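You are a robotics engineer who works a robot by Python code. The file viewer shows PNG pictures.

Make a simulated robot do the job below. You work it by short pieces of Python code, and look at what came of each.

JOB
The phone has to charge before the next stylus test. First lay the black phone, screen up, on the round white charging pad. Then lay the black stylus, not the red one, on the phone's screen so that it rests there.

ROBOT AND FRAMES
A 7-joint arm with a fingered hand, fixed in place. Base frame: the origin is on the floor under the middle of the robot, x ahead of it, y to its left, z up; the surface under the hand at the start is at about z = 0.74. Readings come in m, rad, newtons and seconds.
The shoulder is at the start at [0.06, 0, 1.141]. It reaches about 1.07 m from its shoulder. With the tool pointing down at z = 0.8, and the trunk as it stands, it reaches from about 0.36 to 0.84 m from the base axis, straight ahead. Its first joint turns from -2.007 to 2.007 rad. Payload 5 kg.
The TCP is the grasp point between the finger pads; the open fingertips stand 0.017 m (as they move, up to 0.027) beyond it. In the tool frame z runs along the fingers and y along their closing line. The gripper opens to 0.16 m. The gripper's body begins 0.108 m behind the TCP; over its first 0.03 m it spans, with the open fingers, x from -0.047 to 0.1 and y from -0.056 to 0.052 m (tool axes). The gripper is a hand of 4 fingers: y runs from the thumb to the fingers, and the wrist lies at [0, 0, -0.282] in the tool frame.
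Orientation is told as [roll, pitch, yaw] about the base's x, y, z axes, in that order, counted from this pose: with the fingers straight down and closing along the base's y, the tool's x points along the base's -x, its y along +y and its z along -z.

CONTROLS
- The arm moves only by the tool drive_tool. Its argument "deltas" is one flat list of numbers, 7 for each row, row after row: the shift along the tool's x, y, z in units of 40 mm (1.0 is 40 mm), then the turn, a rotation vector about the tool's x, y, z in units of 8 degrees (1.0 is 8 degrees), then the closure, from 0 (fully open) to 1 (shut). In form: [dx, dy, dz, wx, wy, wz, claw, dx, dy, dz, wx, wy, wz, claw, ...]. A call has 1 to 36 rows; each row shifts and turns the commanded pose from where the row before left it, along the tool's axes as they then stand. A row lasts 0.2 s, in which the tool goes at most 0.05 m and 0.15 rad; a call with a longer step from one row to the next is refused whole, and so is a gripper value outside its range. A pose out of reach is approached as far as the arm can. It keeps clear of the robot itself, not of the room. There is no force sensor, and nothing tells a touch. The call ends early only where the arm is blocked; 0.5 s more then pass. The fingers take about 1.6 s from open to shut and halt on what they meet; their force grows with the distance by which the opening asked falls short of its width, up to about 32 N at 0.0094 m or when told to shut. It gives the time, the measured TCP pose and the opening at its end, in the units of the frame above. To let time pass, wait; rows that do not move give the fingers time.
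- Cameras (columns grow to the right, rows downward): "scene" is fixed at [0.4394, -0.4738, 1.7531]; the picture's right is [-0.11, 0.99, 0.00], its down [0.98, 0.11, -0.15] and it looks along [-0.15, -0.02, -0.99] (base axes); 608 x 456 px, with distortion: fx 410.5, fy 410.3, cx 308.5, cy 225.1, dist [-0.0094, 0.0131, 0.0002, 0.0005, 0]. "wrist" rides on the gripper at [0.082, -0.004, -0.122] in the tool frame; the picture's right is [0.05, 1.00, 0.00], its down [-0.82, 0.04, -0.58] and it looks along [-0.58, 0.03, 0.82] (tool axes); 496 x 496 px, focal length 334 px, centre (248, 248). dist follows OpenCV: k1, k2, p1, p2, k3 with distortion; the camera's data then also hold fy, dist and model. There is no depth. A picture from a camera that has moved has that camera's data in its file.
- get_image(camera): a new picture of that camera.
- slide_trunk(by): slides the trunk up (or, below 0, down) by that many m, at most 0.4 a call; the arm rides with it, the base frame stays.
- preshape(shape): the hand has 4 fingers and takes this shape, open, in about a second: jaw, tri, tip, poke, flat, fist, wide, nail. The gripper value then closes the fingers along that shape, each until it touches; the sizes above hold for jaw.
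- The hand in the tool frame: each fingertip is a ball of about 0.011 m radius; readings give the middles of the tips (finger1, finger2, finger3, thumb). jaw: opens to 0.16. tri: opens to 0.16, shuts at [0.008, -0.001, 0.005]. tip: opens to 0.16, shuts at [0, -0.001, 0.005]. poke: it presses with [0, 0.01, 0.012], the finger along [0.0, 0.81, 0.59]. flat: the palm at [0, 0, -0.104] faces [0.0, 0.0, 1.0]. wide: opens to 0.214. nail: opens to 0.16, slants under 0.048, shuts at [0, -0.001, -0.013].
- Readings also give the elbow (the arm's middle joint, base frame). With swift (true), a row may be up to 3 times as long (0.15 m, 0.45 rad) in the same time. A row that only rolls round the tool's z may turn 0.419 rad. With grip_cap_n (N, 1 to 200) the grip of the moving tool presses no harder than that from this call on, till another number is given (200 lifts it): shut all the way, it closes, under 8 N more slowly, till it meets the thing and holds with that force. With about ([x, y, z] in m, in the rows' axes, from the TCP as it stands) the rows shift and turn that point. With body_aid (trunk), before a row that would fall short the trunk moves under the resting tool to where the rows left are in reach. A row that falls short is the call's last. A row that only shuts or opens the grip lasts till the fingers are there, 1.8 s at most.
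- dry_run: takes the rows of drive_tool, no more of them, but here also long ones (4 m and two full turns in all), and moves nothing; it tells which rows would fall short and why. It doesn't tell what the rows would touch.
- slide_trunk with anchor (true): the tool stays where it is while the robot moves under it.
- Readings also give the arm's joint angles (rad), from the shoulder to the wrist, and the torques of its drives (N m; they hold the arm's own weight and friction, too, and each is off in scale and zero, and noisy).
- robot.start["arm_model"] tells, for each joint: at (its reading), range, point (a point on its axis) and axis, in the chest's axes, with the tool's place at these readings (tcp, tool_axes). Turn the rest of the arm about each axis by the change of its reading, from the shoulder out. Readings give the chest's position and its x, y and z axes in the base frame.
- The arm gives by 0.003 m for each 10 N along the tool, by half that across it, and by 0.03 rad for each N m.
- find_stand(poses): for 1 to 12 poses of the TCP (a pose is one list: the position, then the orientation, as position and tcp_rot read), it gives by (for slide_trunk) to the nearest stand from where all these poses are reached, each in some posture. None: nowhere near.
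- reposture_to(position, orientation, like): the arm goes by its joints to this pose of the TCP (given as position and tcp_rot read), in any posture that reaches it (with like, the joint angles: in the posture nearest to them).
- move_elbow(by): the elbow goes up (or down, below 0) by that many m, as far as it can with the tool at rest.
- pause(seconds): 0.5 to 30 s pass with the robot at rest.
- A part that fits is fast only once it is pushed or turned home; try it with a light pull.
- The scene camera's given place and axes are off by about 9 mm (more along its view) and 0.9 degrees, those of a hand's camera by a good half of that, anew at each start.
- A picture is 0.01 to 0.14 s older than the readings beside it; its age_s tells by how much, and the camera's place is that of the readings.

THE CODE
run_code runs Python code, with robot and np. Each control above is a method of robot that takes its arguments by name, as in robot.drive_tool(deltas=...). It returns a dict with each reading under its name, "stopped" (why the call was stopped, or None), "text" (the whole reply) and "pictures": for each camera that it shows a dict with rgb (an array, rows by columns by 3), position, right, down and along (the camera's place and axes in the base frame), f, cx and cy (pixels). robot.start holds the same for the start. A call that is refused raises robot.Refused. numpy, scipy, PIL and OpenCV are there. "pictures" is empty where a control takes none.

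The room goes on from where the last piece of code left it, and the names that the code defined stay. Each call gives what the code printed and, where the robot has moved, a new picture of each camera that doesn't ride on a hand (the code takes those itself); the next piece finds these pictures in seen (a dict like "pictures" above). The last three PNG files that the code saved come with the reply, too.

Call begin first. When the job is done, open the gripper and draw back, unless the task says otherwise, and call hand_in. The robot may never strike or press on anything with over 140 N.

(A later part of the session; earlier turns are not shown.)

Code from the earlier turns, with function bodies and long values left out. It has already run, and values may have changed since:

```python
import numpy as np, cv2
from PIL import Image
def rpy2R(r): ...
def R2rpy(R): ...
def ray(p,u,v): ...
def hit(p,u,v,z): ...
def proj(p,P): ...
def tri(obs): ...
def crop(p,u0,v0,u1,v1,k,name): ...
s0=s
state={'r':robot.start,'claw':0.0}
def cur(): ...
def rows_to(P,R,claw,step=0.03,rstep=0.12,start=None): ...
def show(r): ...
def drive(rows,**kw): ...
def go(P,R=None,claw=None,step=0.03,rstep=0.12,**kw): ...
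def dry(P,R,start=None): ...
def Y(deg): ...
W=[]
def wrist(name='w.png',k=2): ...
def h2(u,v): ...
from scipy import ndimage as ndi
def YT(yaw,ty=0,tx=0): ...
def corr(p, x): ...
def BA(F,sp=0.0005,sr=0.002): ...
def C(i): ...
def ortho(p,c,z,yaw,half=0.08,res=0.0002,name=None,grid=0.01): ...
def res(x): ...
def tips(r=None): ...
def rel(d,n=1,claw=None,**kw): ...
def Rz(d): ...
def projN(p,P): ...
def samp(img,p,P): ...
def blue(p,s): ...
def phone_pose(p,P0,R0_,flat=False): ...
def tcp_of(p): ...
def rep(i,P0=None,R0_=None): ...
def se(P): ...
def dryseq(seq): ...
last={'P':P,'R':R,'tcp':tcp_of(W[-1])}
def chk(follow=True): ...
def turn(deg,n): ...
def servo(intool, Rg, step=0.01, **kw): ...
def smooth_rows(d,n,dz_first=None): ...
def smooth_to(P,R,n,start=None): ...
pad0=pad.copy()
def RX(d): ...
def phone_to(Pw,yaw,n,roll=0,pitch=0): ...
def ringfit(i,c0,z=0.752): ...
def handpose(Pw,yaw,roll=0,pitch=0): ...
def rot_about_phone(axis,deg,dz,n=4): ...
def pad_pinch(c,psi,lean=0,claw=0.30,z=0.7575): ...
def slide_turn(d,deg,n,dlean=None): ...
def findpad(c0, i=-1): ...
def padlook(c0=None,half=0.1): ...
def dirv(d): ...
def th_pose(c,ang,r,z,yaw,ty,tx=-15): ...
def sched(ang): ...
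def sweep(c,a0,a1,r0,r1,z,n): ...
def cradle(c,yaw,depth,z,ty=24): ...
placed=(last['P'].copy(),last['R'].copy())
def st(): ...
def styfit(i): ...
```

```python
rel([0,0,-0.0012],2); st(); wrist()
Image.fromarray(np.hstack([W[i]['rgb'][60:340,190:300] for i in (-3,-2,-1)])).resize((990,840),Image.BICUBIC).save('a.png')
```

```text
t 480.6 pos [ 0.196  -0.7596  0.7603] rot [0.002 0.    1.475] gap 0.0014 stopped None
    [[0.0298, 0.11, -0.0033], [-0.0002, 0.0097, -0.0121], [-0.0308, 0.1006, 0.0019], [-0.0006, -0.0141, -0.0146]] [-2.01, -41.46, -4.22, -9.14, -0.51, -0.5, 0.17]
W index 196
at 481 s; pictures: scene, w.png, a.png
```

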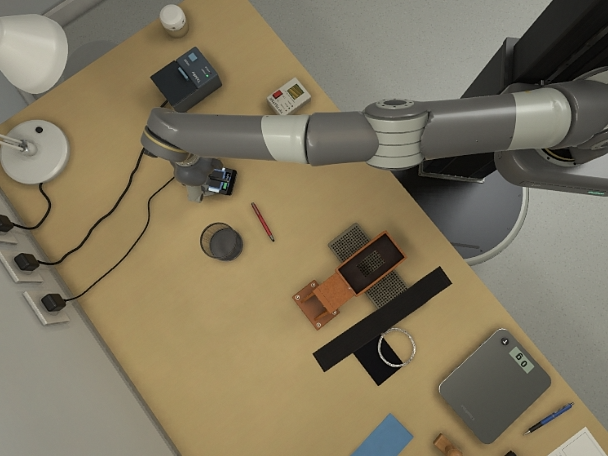

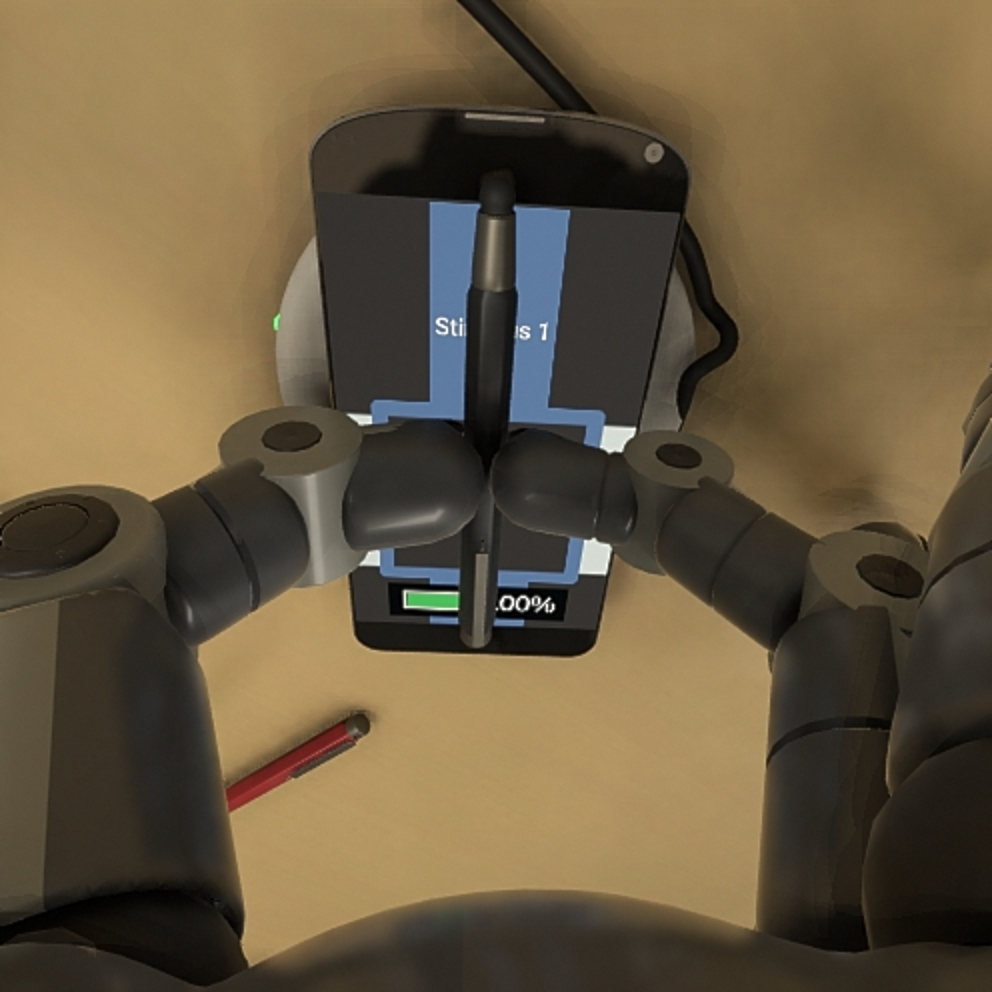

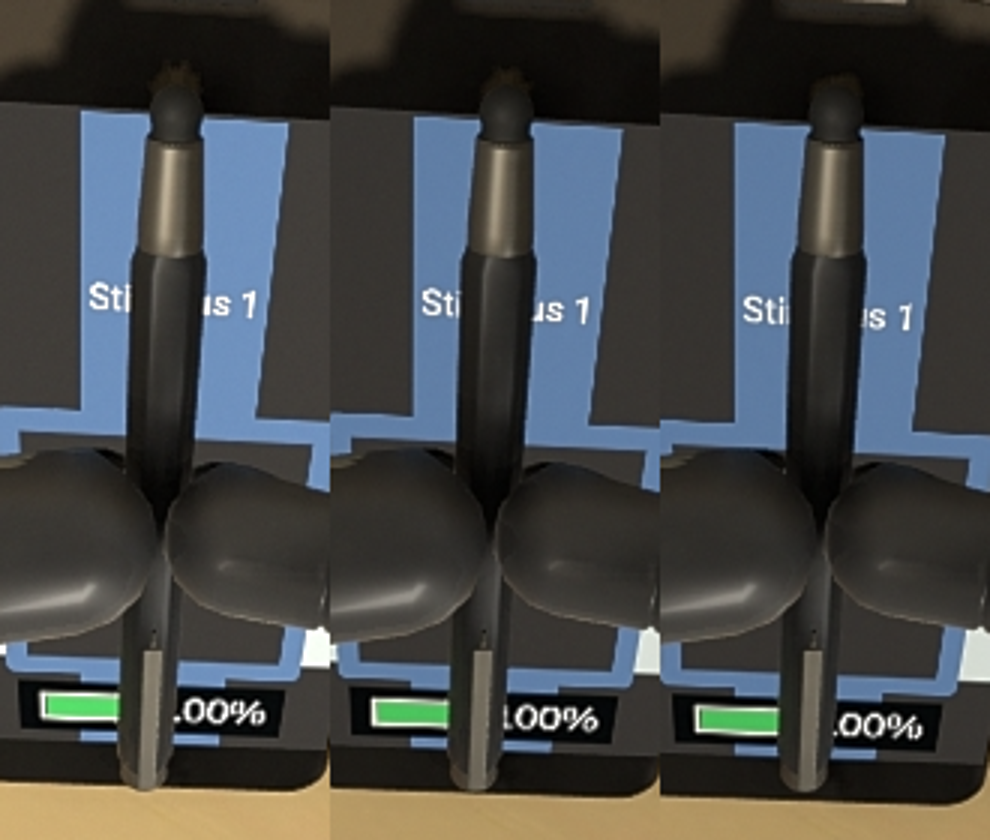

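```python
rel([0,0,-0.0008],1); st(); wrist()
drive([[0]*6+[1.0]]*2,grip_cap_n=2); st(); wrist()
drive([[0]*6+[c_] for c_ in (0.97,0.95,0.93,0.91,0.89,0.87,0.87)]); st(); wrist()
Image.fromarray(np.hstack([W[i]['rgb'][60:340,190:300] for i in (-3,-2,-1)])).resize((990,840),Image.BICUBIC).save('a.png')
```

```text
t 481.0 pos [ 0.1964 -0.7597  0.7599] rot [0.002 0.    1.475] gap 0.0017 stopped None
    [[0.0298, 0.11, -0.0033], [-0.0002, 0.0097, -0.0121], [-0.0308, 0.1006, 0.0019], [-0.0006, -0.0141, -0.0146]] [-0.7, -39.83, -4.2, -8.66, -0.57, -0.38, 0.22]
W index 197
t 481.8 pos [ 0.1962 -0.7596  0.7599] rot [0.002 0.    1.475] gap 0.0015 stopped None
    [[0.0302, 0.1122, -0.0055], [-0.0001, 0.0082, -0.0119], [-0.0303, 0.1095, -0.0027], [-0.0006, -0.0149, -0.014]] [-1.59, -40.06, -4.66, -7.91, -0.51, -0.36, 0.26]
W index 198
t 484.3 pos [ 0.1973 -0.7585  0.7591] rot [0.002 0.    1.475] gap 0.0194 stopped None
    [[0.0298, 0.1251, -0.0149], [0.0001, 0.0218, -0.012], [-0.0299, 0.1239, -0.0143], [-0.0003, -0.0218, -0.0138]] [-1.51, -41.02, -4.99, -8.62, -0.54, -0.49, 0.28]
W index 199
at 484 s; pictures: scene, w.png, a.png
```

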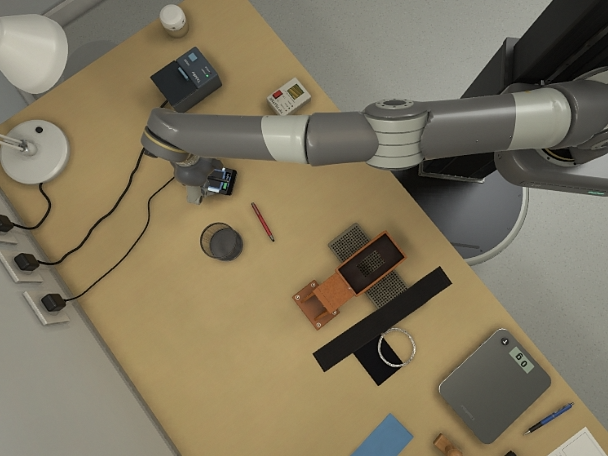

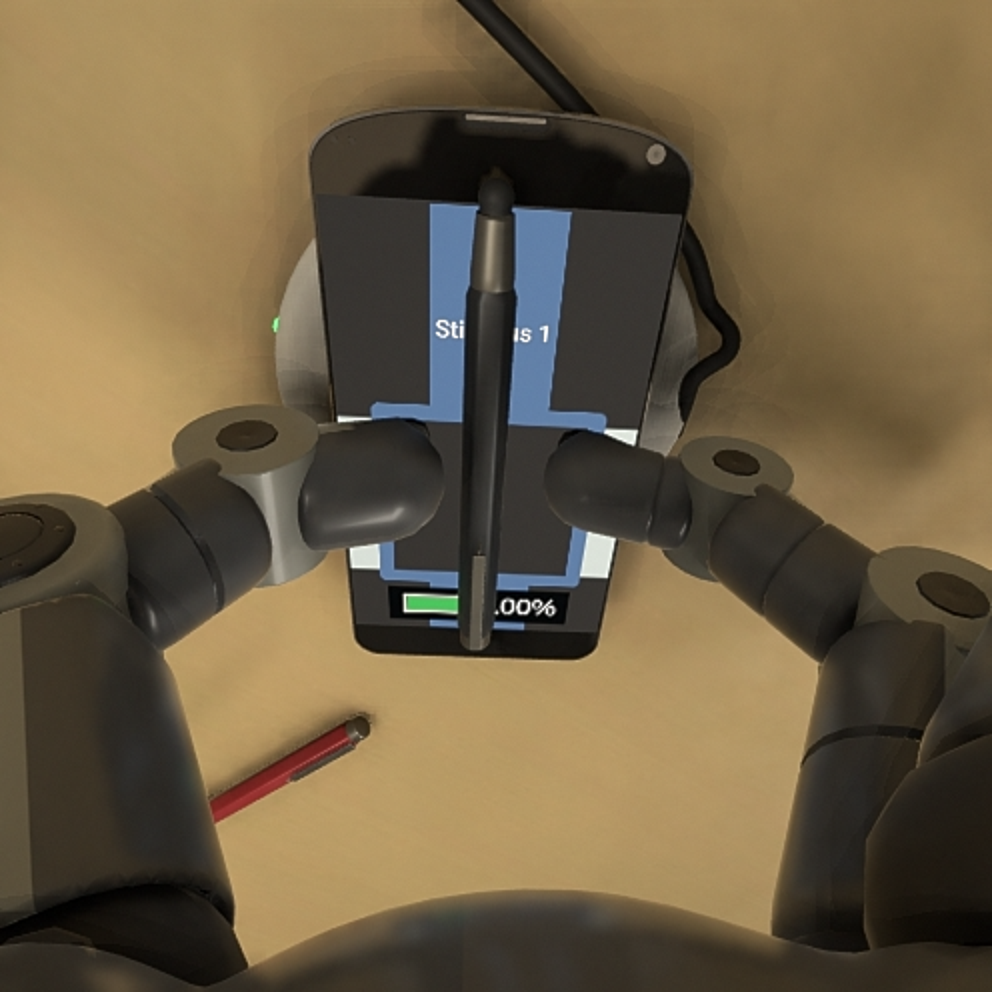

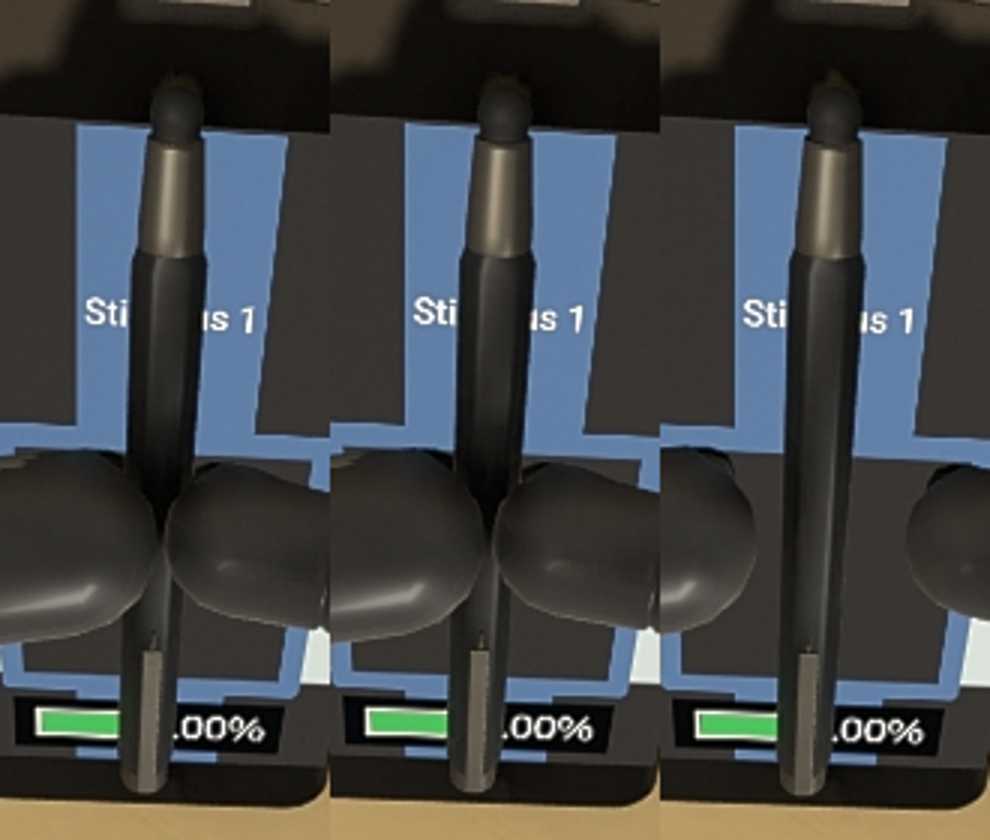

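```python
drive(smooth_rows(np.array([0,0,0.045]),9))
state['claw']=0.0
drive(smooth_to([0.19,-0.745,0.86],Y(84.5),12)+[[0]*7]*3,grip_cap_n=20)
last.update(P=placed[0],R=placed[1]); chk(False); iA=len(W)-1
r=robot.pause(seconds=10); state['r']=r
last.update(P=placed[0],R=placed[1]); chk(False)
A=ortho(C(iA),placed[0],0.762,84.5,half=0.085,res=0.00035,grid=0); B=ortho(C(-1),placed[0],0.762,84.5,half=0.085,res=0.00035,grid=0)
Image.fromarray(np.hstack([A,B])).save('a.png')
a,b=[cv2.cvtColor(W[i]['rgb'],cv2.COLOR_RGB2GRAY).astype('f4')[20:260,160:340] for i in (iA,-1)]
print('shift px',cv2.phaseCorrelate(a,b))
```

```text
t 486.4 pos [ 0.195  -0.7578  0.8052] rot [0.002 0.    1.475] gap 0.0194 stopped None
t 490.8 pos [ 0.1903 -0.7446  0.858 ] rot [-0.009  0.     1.475] gap 0.1598 stopped None
W index 200
-1 phone [ 0.1978 -0.7573  0.7606] [-0.1 -0.  84.5] err 31.1 | in tool [ 0.012  -0.0055  0.0972] [ 0.6 -0.  -0.1]
    [[0.0298, 0.1251, -0.0149], [0.0001, 0.0911, 0.0072], [-0.0299, 0.1239, -0.0143], [-0.0001, -0.0935, 0.0045]] [-1.42, -39.7, -4.9, -8.79, -0.53, -0.37, 0.3] s,e [ 0.0778 -0.3763]
W index 201
-1 phone [ 0.1978 -0.7573  0.7606] [-0.1 -0.1 84.5] err 31.0 | in tool [ 0.012  -0.0055  0.0973] [ 0.6 -0.  -0.1]
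    [[0.0298, 0.1251, -0.0149], [0.0001, 0.0911, 0.0072], [-0.0299, 0.1239, -0.0143], [-0.0001, -0.0935, 0.0045]] [-1.8, -40.13, -5.02, -9.22, -0.56, -0.49, 0.21] s,e [ 0.0778 -0.3762]
shift px ((0.030080253863161488, -0.034272253537338315), 0.9975850236857379)
at 501 s; pictures: scene, w.png, a.png
```

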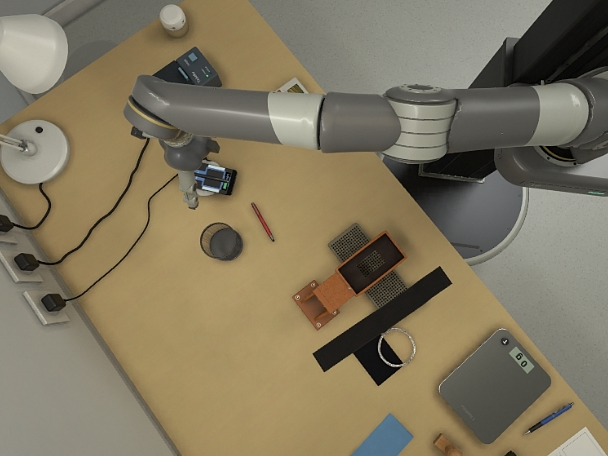

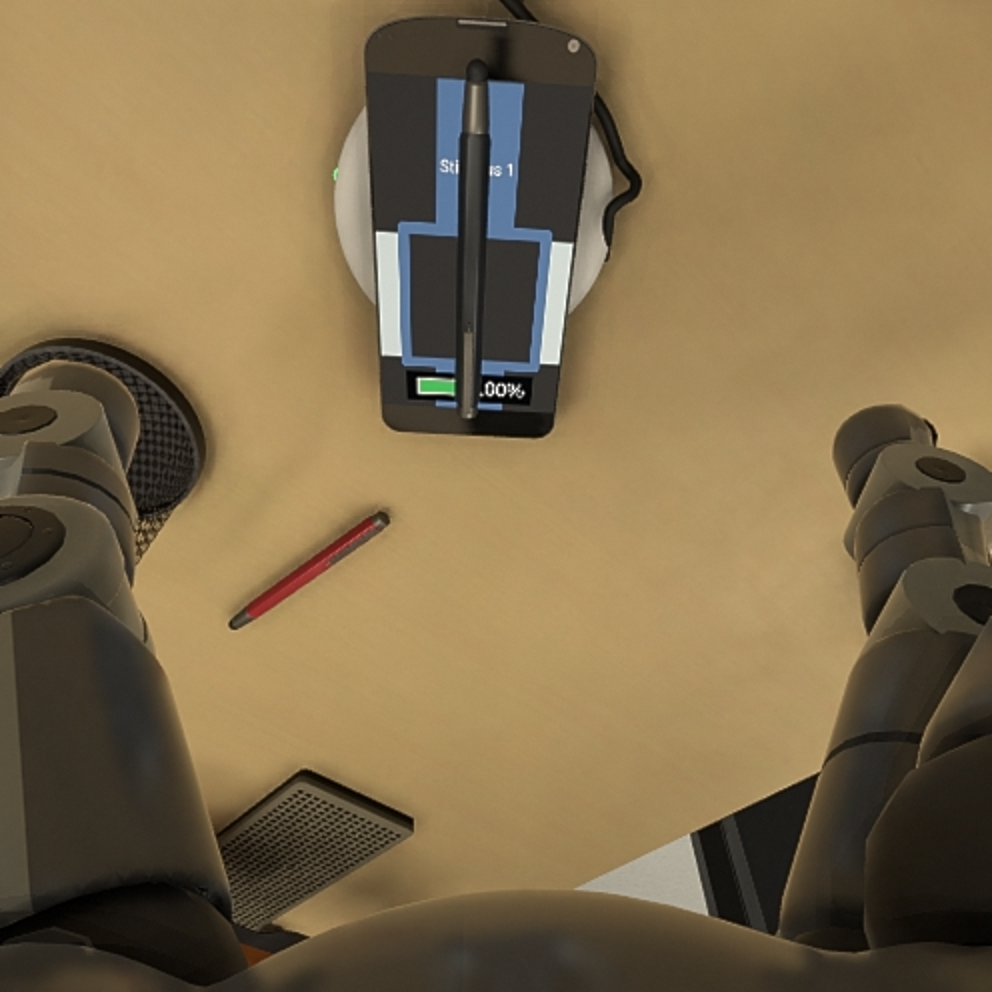

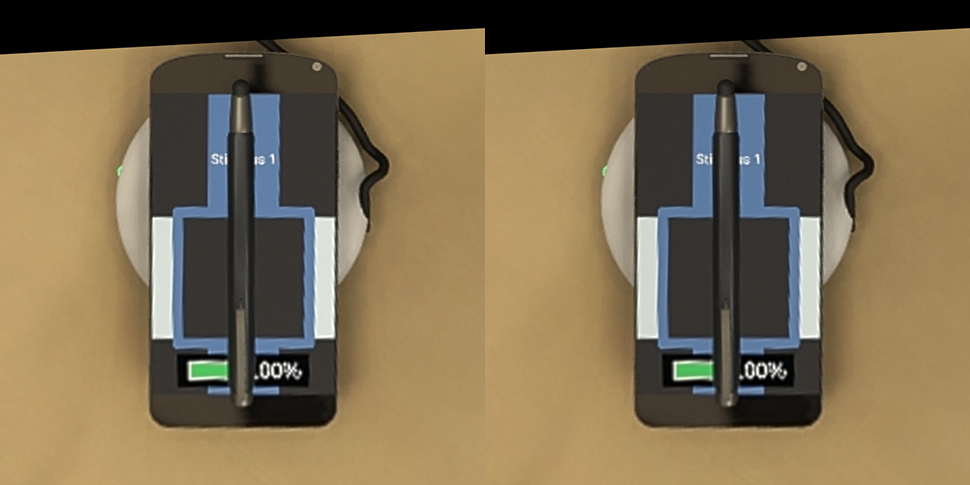

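```python
drive(smooth_to([0.17,-0.70,0.95],Y(84.5),10))
drive(smooth_to([0.12,-0.45,1.0],Y(84.5),16))
r=robot.pause(seconds=5); state['r']=r
r=robot.get_image(camera='scene'); sc=r['pictures']['scene']; S0=s0['scene'] if 'scene' in s0 else s0
Image.fromarray(np.vstack([S0['rgb'],sc['rgb']])).resize((912,1368),Image.BICUBIC).save('s.png')
df=np.abs(ndi.gaussian_filter(sc['rgb'].astype(float)-S0['rgb'],(0.8,0.8,0))).max(2)
Image.fromarray(np.clip(df*4,0,255).astype('u1')).resize((1216,912)).save('d.png')
Image.fromarray(np.hstack([ortho(p_,pad0,0.752,0,half=0.12,res=0.0005,grid=0.02) for p_ in (S0,sc)])).save('a.png')
```

```text
t 503.0 pos [ 0.1716 -0.7006  0.9512] rot [-0.001 -0.002  1.474] gap 0.1598 stopped None
t 506.7 pos [ 0.1184 -0.45    0.9993] rot [0.005 0.    1.472] gap 0.1598 stopped None
at 512 s; pictures: scene, s.png, d.png, a.png
```

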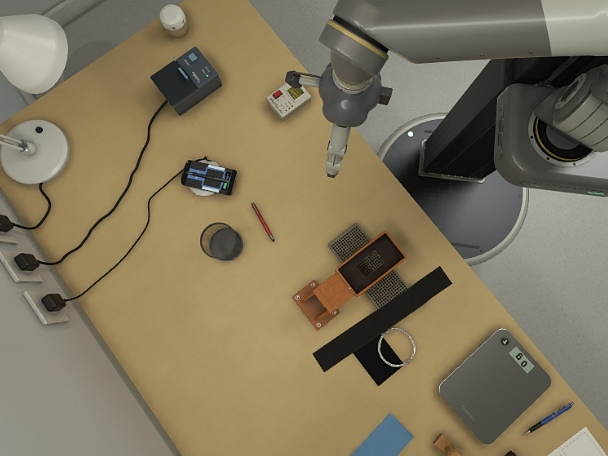

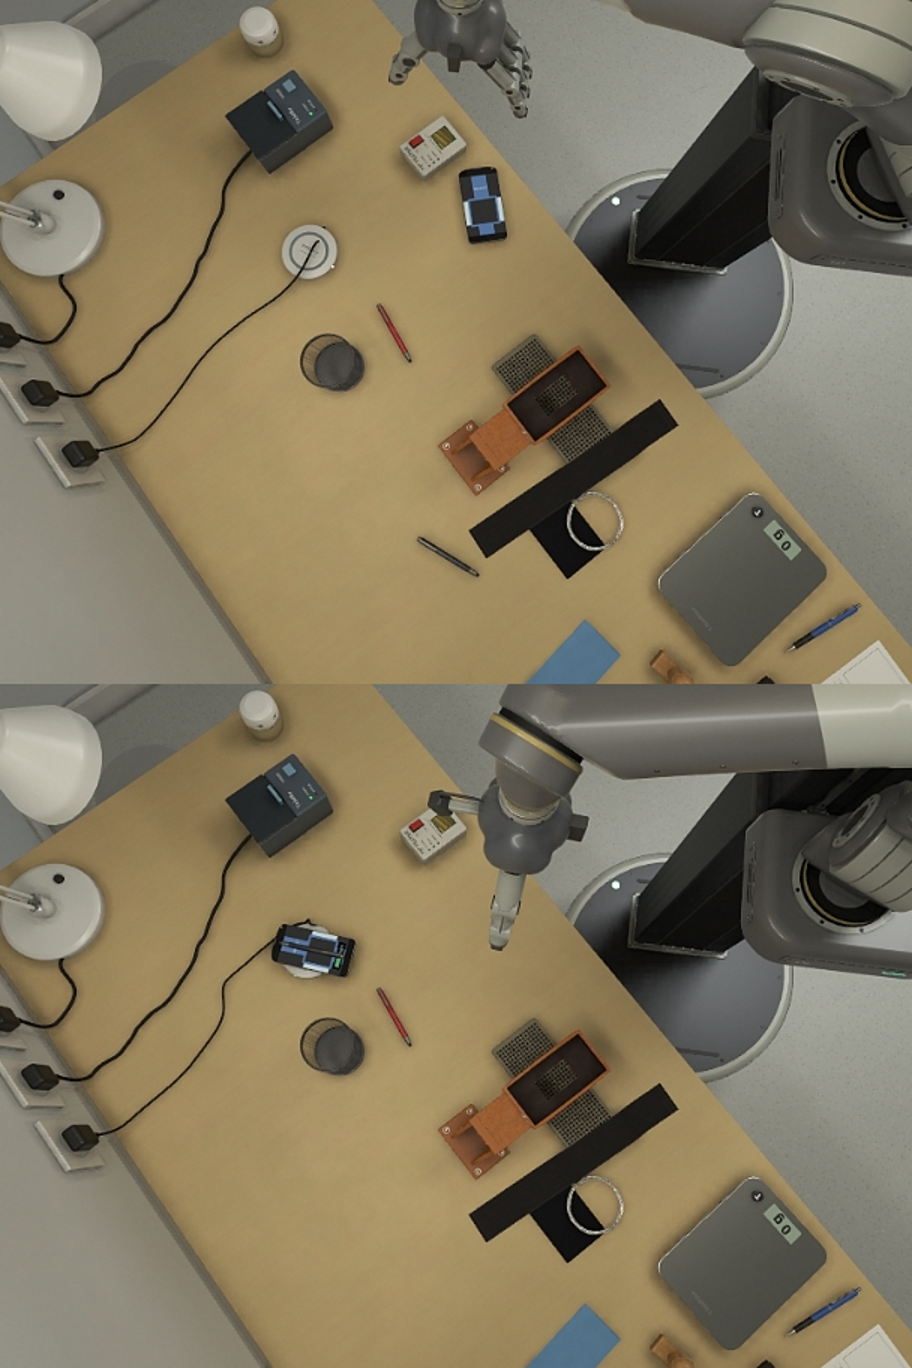

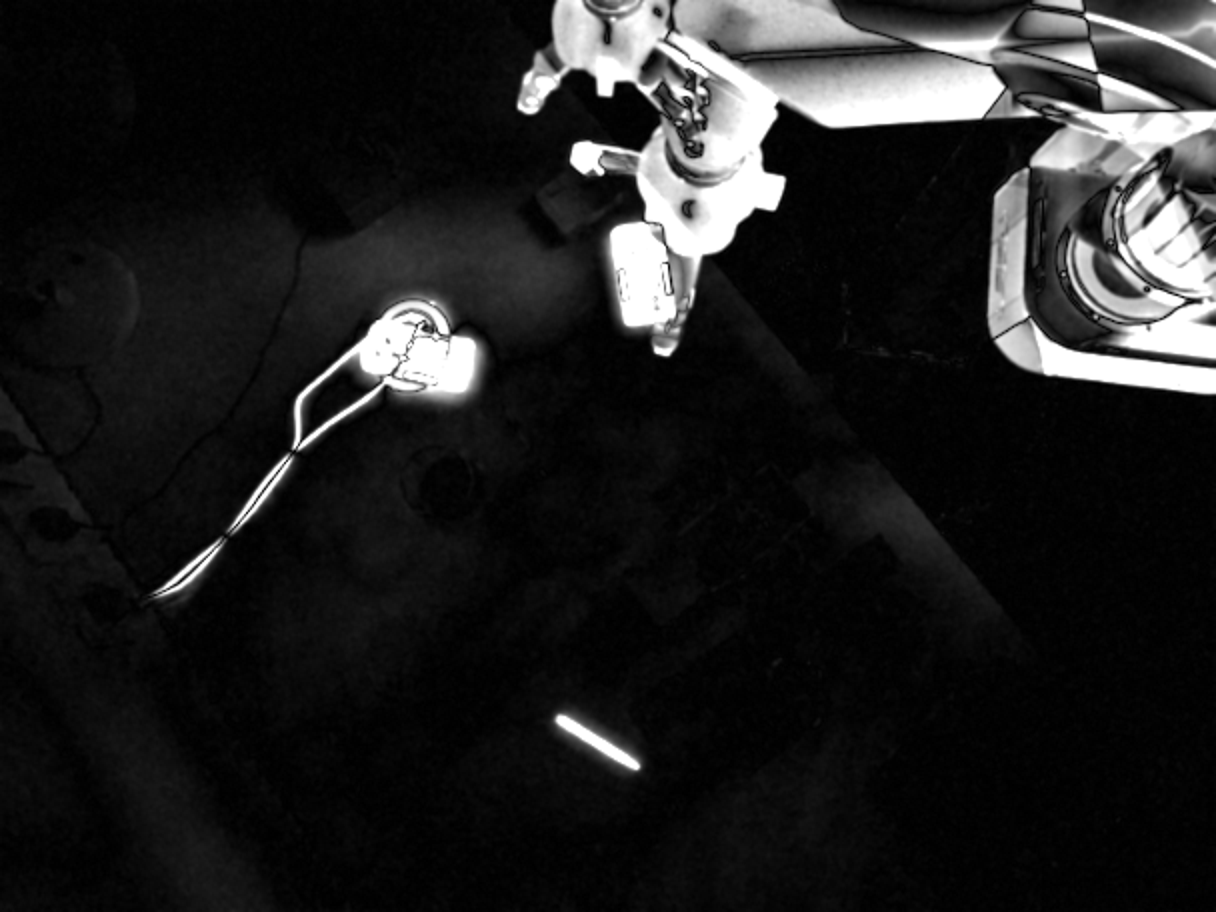

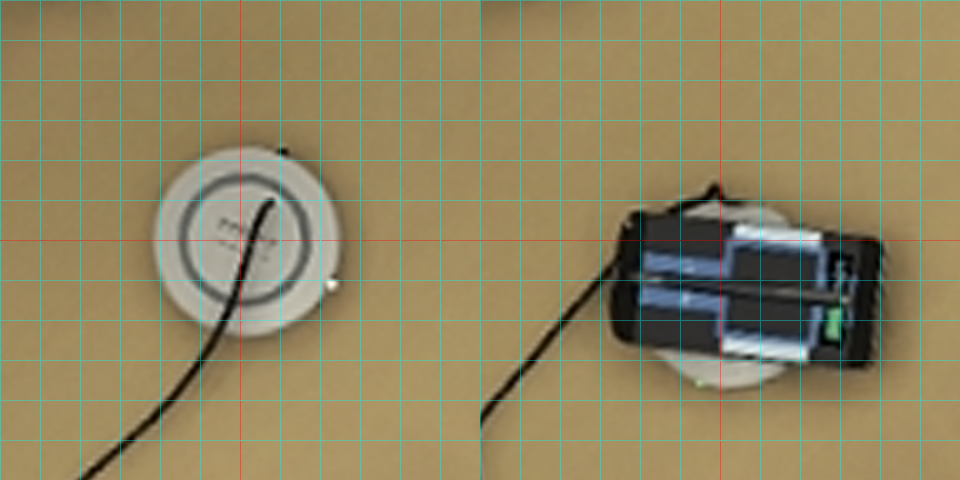

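Request:
hand_in()

```text
Handed in.
```

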